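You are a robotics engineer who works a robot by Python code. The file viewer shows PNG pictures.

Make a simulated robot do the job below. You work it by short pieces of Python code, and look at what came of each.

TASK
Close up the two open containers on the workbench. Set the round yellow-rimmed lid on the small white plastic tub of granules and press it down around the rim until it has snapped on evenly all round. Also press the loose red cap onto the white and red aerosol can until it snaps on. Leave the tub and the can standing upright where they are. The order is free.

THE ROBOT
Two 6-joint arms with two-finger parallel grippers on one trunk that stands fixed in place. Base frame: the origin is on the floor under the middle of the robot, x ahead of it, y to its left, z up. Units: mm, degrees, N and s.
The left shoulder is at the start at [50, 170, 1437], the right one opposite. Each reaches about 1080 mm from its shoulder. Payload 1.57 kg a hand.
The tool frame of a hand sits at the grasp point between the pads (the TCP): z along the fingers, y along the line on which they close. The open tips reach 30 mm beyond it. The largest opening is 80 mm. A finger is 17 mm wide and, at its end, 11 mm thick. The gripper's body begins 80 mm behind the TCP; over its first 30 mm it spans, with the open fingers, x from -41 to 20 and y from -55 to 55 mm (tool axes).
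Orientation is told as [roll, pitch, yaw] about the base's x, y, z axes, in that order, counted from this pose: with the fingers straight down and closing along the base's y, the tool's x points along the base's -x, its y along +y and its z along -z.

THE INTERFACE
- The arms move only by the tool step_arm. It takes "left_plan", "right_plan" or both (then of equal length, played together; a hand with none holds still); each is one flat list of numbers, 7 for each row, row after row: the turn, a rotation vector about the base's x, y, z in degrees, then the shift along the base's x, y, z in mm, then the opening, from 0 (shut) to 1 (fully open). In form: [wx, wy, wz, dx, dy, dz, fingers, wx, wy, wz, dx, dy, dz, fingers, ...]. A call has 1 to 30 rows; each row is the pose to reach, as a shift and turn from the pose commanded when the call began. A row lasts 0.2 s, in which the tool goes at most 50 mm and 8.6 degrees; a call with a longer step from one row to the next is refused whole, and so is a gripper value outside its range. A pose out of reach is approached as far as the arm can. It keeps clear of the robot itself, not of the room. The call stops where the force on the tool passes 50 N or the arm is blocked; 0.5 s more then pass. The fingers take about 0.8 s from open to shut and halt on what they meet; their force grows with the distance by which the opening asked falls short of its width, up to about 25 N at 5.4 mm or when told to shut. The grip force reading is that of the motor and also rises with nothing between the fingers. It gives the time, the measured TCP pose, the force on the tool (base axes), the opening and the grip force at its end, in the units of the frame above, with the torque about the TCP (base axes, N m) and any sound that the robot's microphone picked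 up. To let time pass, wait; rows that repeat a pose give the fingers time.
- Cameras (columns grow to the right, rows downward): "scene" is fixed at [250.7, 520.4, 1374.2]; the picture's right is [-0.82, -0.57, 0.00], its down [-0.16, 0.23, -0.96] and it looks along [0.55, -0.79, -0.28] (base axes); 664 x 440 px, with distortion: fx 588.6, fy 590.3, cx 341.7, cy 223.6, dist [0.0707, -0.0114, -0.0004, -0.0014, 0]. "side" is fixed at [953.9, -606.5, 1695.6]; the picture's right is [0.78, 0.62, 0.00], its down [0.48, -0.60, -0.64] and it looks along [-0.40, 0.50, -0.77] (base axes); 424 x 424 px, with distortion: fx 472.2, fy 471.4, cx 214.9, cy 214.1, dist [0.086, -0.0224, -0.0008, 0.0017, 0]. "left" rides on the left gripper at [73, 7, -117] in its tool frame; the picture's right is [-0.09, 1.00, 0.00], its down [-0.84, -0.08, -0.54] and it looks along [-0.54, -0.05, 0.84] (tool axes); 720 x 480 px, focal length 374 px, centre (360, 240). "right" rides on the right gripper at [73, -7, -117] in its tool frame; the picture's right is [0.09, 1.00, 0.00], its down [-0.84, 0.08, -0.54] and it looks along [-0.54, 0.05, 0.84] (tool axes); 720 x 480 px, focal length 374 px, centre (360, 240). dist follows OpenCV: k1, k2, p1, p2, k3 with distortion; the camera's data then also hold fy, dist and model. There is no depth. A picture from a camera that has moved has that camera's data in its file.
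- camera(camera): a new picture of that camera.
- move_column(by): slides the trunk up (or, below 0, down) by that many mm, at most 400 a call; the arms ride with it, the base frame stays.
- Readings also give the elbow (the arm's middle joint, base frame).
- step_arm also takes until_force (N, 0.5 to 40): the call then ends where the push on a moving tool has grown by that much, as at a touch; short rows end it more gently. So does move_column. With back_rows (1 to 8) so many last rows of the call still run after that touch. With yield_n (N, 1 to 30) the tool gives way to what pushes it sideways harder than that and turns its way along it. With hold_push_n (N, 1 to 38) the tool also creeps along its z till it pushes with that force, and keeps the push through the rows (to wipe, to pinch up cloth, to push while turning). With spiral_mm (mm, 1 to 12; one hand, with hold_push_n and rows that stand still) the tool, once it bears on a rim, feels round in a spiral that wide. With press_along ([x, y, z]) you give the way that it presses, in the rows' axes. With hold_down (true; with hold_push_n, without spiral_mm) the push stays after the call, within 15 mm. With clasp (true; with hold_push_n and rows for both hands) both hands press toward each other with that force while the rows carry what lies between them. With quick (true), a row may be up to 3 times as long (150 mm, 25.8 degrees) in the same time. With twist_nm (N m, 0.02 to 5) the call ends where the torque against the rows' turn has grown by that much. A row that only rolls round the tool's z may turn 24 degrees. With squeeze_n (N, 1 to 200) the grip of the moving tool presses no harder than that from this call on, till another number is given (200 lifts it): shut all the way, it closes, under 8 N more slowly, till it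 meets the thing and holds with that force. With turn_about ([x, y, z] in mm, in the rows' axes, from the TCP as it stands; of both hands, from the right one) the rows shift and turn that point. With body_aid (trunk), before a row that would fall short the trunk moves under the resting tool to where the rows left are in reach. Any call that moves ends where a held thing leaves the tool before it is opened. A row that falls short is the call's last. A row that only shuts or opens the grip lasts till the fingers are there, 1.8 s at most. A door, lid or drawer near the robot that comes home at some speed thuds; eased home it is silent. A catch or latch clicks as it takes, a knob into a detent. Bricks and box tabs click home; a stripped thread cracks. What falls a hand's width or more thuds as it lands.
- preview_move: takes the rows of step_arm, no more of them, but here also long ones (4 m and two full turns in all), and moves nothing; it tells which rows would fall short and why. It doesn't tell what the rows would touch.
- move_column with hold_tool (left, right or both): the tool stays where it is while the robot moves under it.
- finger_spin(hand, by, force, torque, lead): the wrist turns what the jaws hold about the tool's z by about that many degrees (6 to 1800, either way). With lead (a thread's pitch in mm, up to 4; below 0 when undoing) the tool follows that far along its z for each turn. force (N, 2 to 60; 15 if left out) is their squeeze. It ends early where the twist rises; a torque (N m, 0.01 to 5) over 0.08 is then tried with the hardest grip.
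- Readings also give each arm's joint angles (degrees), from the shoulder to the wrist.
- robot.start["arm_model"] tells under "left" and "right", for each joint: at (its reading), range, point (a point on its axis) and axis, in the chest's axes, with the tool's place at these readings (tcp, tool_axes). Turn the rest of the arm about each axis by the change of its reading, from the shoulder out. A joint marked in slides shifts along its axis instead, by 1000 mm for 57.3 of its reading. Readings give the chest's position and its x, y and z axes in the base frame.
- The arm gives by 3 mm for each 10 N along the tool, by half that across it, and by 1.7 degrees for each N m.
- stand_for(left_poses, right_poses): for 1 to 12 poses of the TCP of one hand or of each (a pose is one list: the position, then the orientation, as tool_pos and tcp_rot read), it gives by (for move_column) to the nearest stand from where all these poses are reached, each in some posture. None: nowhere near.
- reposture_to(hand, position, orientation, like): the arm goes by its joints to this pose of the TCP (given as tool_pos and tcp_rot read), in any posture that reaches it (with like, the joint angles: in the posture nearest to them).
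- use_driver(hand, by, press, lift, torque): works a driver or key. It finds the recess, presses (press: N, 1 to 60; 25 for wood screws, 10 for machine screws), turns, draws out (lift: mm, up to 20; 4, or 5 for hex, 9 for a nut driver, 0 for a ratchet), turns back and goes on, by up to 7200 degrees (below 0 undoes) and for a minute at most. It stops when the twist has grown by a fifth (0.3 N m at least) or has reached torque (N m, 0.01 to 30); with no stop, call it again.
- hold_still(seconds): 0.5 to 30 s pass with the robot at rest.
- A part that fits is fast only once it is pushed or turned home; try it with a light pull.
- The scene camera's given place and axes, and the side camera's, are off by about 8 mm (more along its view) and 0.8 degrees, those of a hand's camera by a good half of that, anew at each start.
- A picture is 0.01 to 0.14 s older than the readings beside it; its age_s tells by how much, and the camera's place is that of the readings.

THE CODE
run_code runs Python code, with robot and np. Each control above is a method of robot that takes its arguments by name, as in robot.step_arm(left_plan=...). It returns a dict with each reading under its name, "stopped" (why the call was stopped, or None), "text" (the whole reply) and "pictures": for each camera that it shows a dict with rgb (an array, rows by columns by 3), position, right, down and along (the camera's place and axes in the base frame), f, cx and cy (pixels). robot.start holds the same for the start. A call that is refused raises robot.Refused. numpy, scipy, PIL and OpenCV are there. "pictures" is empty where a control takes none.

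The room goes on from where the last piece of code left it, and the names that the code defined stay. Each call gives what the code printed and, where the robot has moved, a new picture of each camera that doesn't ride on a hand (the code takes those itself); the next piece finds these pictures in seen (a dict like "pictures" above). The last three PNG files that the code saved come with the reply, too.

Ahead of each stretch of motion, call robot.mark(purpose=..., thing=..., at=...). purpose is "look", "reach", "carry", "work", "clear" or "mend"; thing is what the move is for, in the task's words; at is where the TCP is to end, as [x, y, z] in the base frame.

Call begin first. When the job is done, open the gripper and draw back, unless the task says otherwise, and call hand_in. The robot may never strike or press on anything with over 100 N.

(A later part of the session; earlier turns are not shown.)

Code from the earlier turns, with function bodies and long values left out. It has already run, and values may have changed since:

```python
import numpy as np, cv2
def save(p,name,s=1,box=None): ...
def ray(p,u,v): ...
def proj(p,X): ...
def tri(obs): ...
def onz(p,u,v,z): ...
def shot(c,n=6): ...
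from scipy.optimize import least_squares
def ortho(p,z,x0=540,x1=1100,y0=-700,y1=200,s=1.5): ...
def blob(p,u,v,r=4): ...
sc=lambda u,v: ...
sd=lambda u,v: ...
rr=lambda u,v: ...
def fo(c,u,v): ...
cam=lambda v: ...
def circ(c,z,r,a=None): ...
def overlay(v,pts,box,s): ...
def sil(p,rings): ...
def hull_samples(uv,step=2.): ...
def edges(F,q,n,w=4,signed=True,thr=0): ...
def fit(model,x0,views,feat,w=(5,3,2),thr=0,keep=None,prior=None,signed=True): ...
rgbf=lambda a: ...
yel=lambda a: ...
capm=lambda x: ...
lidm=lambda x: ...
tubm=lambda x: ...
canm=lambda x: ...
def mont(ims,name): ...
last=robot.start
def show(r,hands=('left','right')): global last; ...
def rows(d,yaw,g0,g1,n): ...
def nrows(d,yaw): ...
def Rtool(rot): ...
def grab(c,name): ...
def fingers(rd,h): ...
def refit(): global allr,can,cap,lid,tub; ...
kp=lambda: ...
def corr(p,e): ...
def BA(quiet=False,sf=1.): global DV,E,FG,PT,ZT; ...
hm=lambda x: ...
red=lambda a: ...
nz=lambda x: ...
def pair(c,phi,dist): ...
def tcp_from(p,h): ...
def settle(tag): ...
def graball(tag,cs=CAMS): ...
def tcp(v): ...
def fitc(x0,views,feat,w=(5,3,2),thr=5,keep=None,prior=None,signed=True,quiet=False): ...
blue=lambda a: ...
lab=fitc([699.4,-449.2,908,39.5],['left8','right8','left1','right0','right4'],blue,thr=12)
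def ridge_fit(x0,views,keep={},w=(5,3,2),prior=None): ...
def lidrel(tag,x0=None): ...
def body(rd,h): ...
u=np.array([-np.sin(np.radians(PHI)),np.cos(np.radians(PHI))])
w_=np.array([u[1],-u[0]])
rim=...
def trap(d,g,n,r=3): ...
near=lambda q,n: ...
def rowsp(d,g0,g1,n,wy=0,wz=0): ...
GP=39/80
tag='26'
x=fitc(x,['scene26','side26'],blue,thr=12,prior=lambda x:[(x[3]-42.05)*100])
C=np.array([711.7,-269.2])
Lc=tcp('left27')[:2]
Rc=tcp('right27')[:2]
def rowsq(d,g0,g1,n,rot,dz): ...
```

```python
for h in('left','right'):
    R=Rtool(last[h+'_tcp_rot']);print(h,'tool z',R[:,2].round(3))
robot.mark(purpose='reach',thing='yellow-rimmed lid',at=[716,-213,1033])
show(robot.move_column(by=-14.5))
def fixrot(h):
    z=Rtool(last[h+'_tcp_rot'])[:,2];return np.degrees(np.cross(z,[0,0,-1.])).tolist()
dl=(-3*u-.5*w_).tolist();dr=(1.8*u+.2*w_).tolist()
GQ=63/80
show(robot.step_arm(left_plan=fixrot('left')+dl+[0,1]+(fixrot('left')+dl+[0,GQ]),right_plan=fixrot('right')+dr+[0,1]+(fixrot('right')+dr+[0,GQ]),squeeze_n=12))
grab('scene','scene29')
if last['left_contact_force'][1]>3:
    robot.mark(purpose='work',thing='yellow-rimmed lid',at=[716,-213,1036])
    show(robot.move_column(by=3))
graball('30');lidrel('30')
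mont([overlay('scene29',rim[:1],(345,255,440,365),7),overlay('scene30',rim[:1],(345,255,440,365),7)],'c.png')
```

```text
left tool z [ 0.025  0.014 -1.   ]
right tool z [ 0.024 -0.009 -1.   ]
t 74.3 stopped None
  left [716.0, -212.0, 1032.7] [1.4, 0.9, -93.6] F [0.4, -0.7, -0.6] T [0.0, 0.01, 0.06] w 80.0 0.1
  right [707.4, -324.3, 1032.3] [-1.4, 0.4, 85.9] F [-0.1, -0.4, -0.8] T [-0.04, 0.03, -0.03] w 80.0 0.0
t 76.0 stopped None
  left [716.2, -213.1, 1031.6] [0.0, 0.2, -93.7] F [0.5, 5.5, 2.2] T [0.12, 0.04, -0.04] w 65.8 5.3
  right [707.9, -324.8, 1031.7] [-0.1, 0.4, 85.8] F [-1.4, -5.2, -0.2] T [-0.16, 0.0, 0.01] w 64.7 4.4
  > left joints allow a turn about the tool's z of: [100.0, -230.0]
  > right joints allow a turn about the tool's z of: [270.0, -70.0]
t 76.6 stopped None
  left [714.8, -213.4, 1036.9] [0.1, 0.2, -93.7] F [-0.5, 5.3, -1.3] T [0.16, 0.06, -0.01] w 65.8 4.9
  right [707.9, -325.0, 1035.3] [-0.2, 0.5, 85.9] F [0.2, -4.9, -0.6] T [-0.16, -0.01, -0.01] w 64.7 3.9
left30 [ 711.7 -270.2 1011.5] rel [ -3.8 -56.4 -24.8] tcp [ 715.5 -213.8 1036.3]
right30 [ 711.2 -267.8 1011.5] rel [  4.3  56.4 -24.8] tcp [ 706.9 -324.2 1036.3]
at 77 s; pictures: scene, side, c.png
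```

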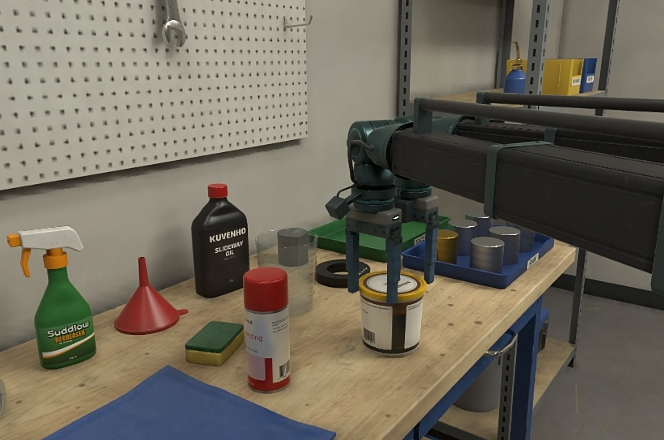

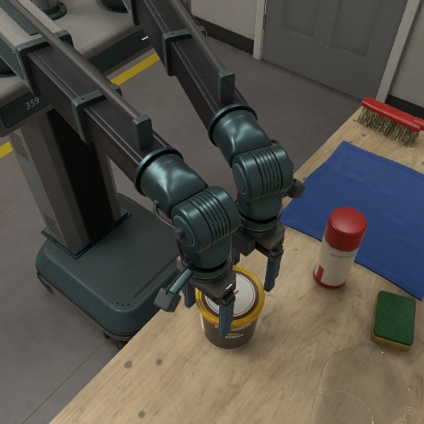

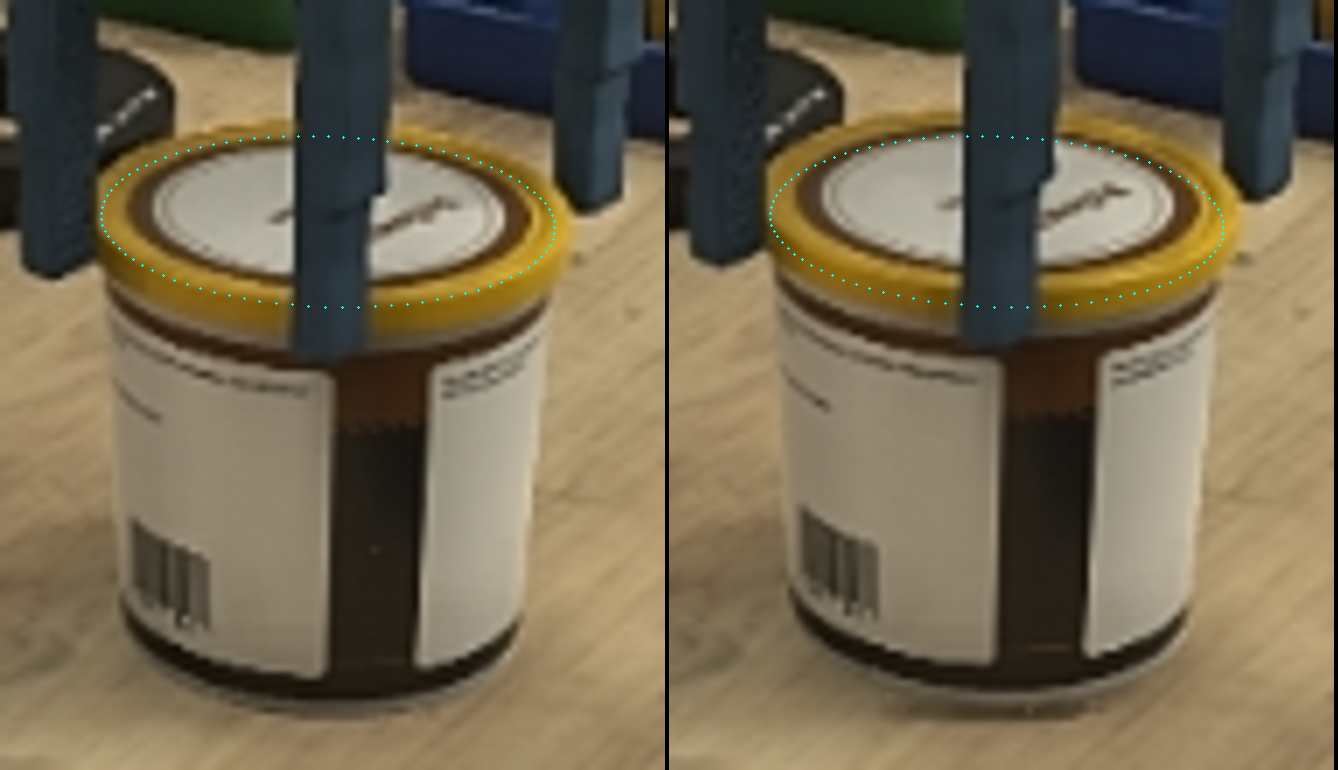

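```python
robot.mark(purpose='work',thing='yellow-rimmed lid',at=[716,-213,1033])
show(robot.move_column(by=-3))
robot.mark(purpose='clear',thing='yellow-rimmed lid',at=[716,-209,1183])
show(robot.step_arm(left_plan=rows(6*u,0,GQ,1,3),right_plan=rows(-6*u,0,GQ,1,3),squeeze_n=200))
if last['left_grip_width']>77 and last['right_grip_width']>77: show(robot.move_column(by=150))
graball('31');o=lidrel('31',x)
x=fitc(x,['scene31','side31'],blue,thr=12,prior=lambda x:[(x[3]-42.05)*100])
def tiltfit(x,views):
    C_={v:cam(v) for v in views};ed={}
    for v in views:
        q,n=hull_samples(proj(C_[v],circ(x,x[2],x[3],np.arange(0,360,2))),1);ed[v]=edges(blue(C_[v]['rgb'].astype(float)),q,n,1.5,True,12)
    def res(y):
        X=circ([0,0],0,y[3],np.arange(360));X[:,2]=np.tan(np.radians(y[4]))*X[:,0]+np.tan(np.radians(y[5]))*X[:,1];X+=y[:3]
        return np.concatenate([(ed[v][0]*ed[v][1]).sum(1)-(ed[v][1]@proj(C_[v],X).T).max(1) for v in views])
    print(least_squares(res,np.r_[x,0,0],loss='cauchy',f_scale=.3).x.round(2))
tiltfit(x,['scene31','side31']);tiltfit(fitc(lab,['scene0','side0'],blue,thr=12),['scene0','side0'])
mont([overlay('scene31',[],(230,255,440,400),6)],'a.png');mont([overlay('side31',[],(180,195,380,360),6)],'b.png')
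mont([overlay('left31',[],(0,0,720,480),1),overlay('right31',[],(0,0,720,480),1)],'c.png')
```

```text
t 77.2 stopped None
  left [714.9, -213.5, 1031.9] [0.1, 0.2, -93.7] F [0.4, 6.1, -1.9] T [0.17, -0.01, -0.04] w 65.3 5.4
  right [707.0, -324.4, 1031.9] [-0.3, 0.6, 85.9] F [0.3, -6.1, -0.6] T [-0.14, 0.01, -0.03] w 64.6 4.2
t 78.5 stopped None
  left [715.5, -209.7, 1032.8] [-0.3, -0.2, -93.7] F [-0.2, 0.4, -0.2] T [0.02, -0.04, -0.04] w 80.0 0.1
  right [706.7, -329.0, 1032.9] [-0.3, 0.2, 85.9] F [-0.9, 0.3, 0.3] T [0.01, -0.01, -0.03] w 79.8 0.1
  > left joints allow a turn about the tool's z of: [100.0, -230.0]
  > right joints allow a turn about the tool's z of: [270.0, -70.0]
t 80.8 stopped None
  left [715.8, -208.4, 1182.7] [-0.3, -0.1, -93.7] F [-0.2, 0.6, -0.7] T [-0.01, 0.0, 0.01] w 80.0 0.0
  right [706.1, -328.6, 1181.4] [-0.3, 0.2, 85.9] F [0.7, -0.1, 0.7] T [-0.02, -0.02, 0.02] w 79.8 0.0
left31 [ 711.7 -269.1 1007.6] rel [  -4.5  -59.9 -174.7] tcp [ 716.2 -209.2 1182.3]
right31 [ 710.7 -267.6 1008.8] rel [   4.8   61.1 -173.7] tcp [ 705.9 -328.7 1182.5]
[ 711.84 -268.12 1008.43   42.05] {'scene31': 58, 'side31': 69} med 0.1
[ 711.78 -267.95 1008.46   42.28   -0.2     0.36]
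[ 699.72 -449.12  907.24   42.18] {'scene0': 50, 'side0': 66} med 0.1
[ 699.79 -449.16  907.17   42.19   -0.32    0.56]
at 81 s; pictures: scene, side, a.png, b.png, c.png
```

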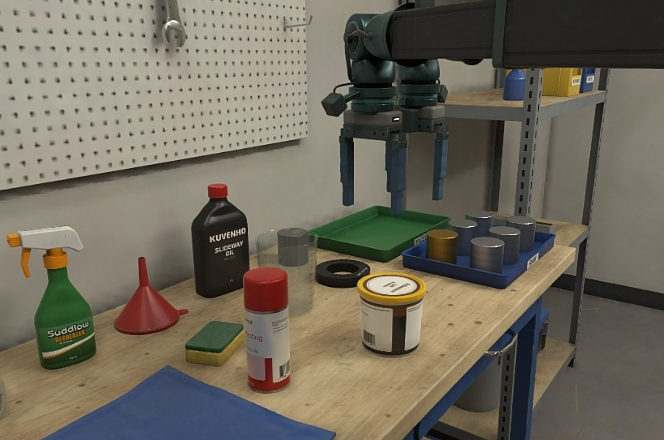

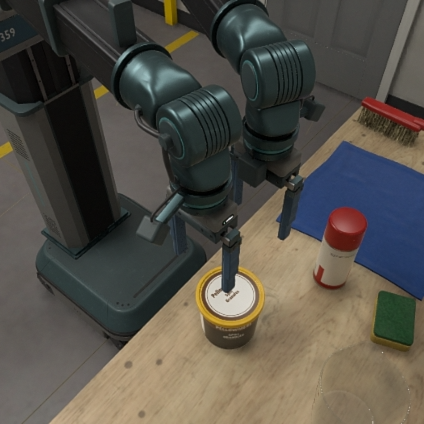

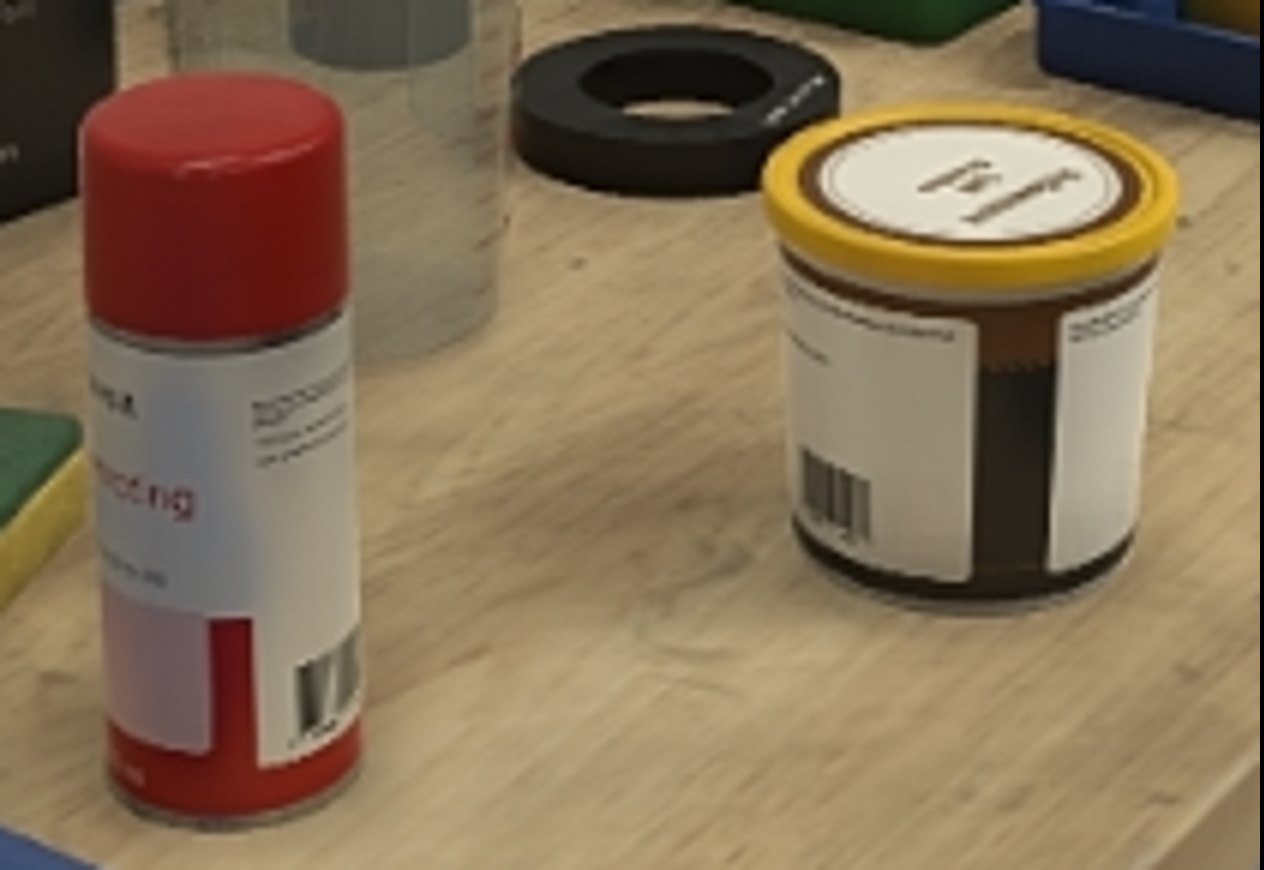

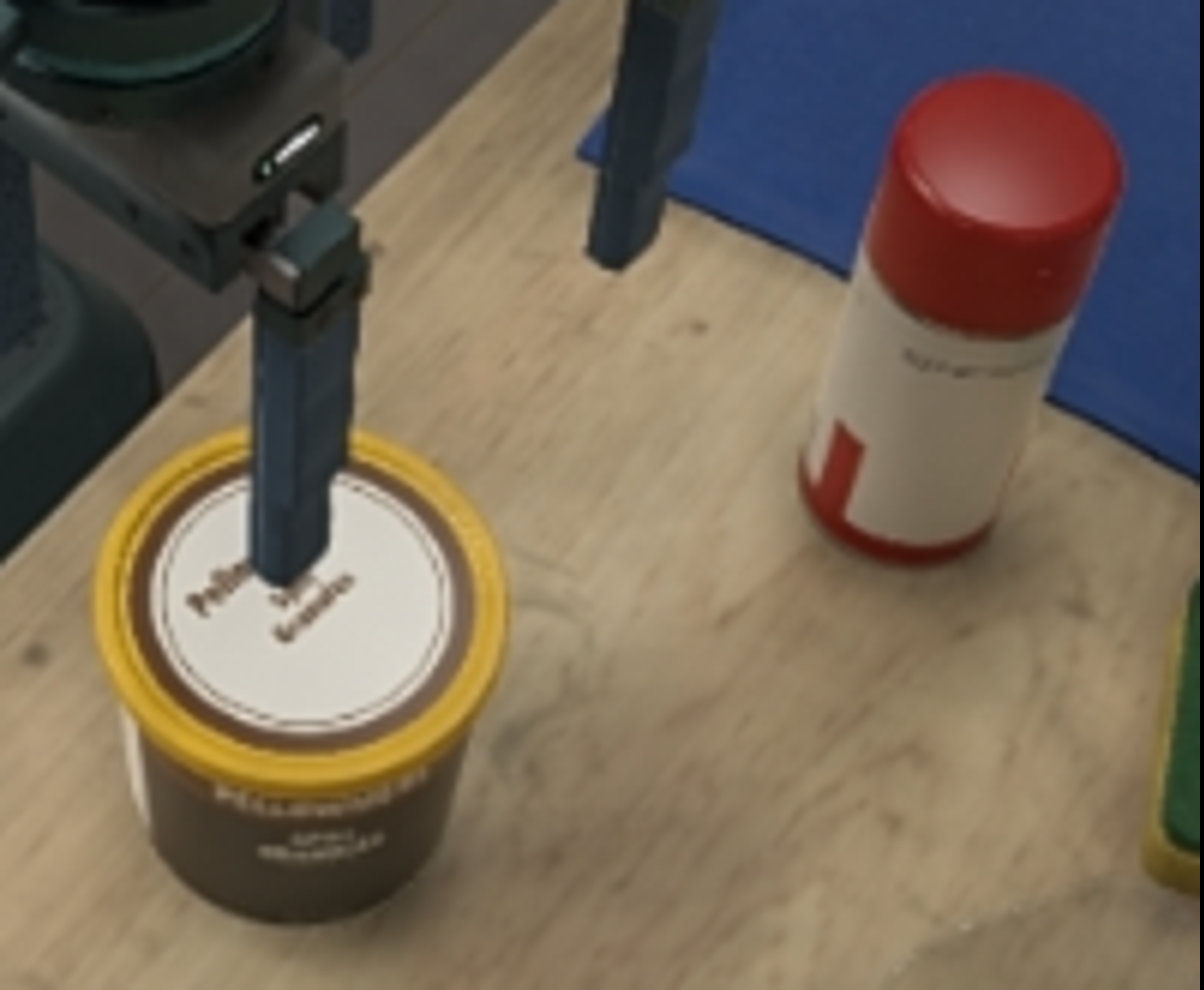

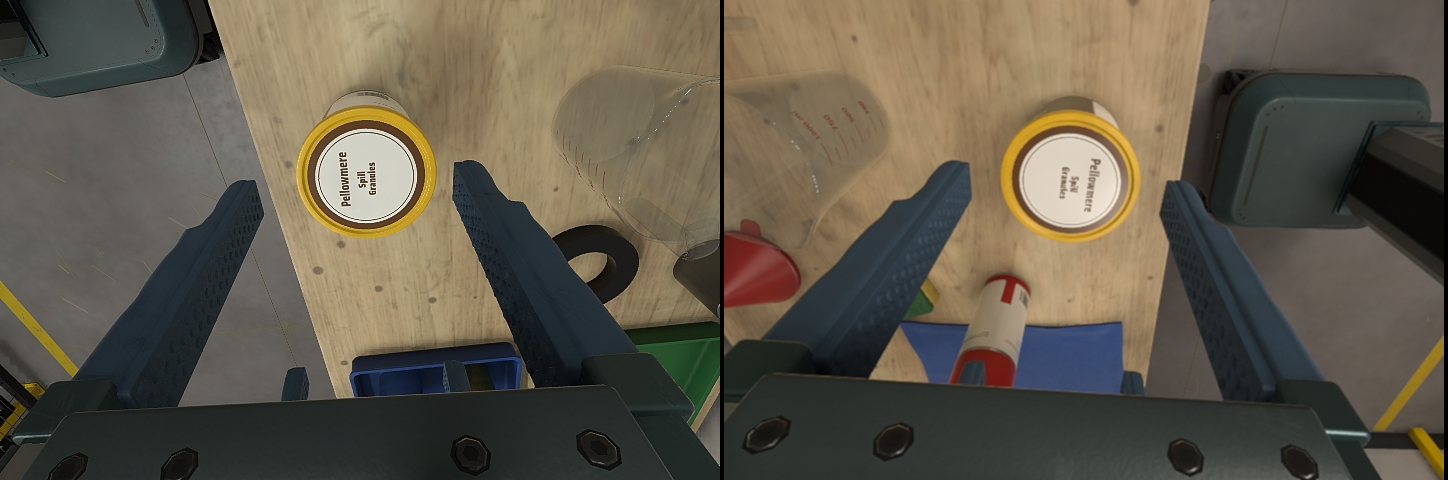

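Request:
hand_in()

```text
Handed in.
```

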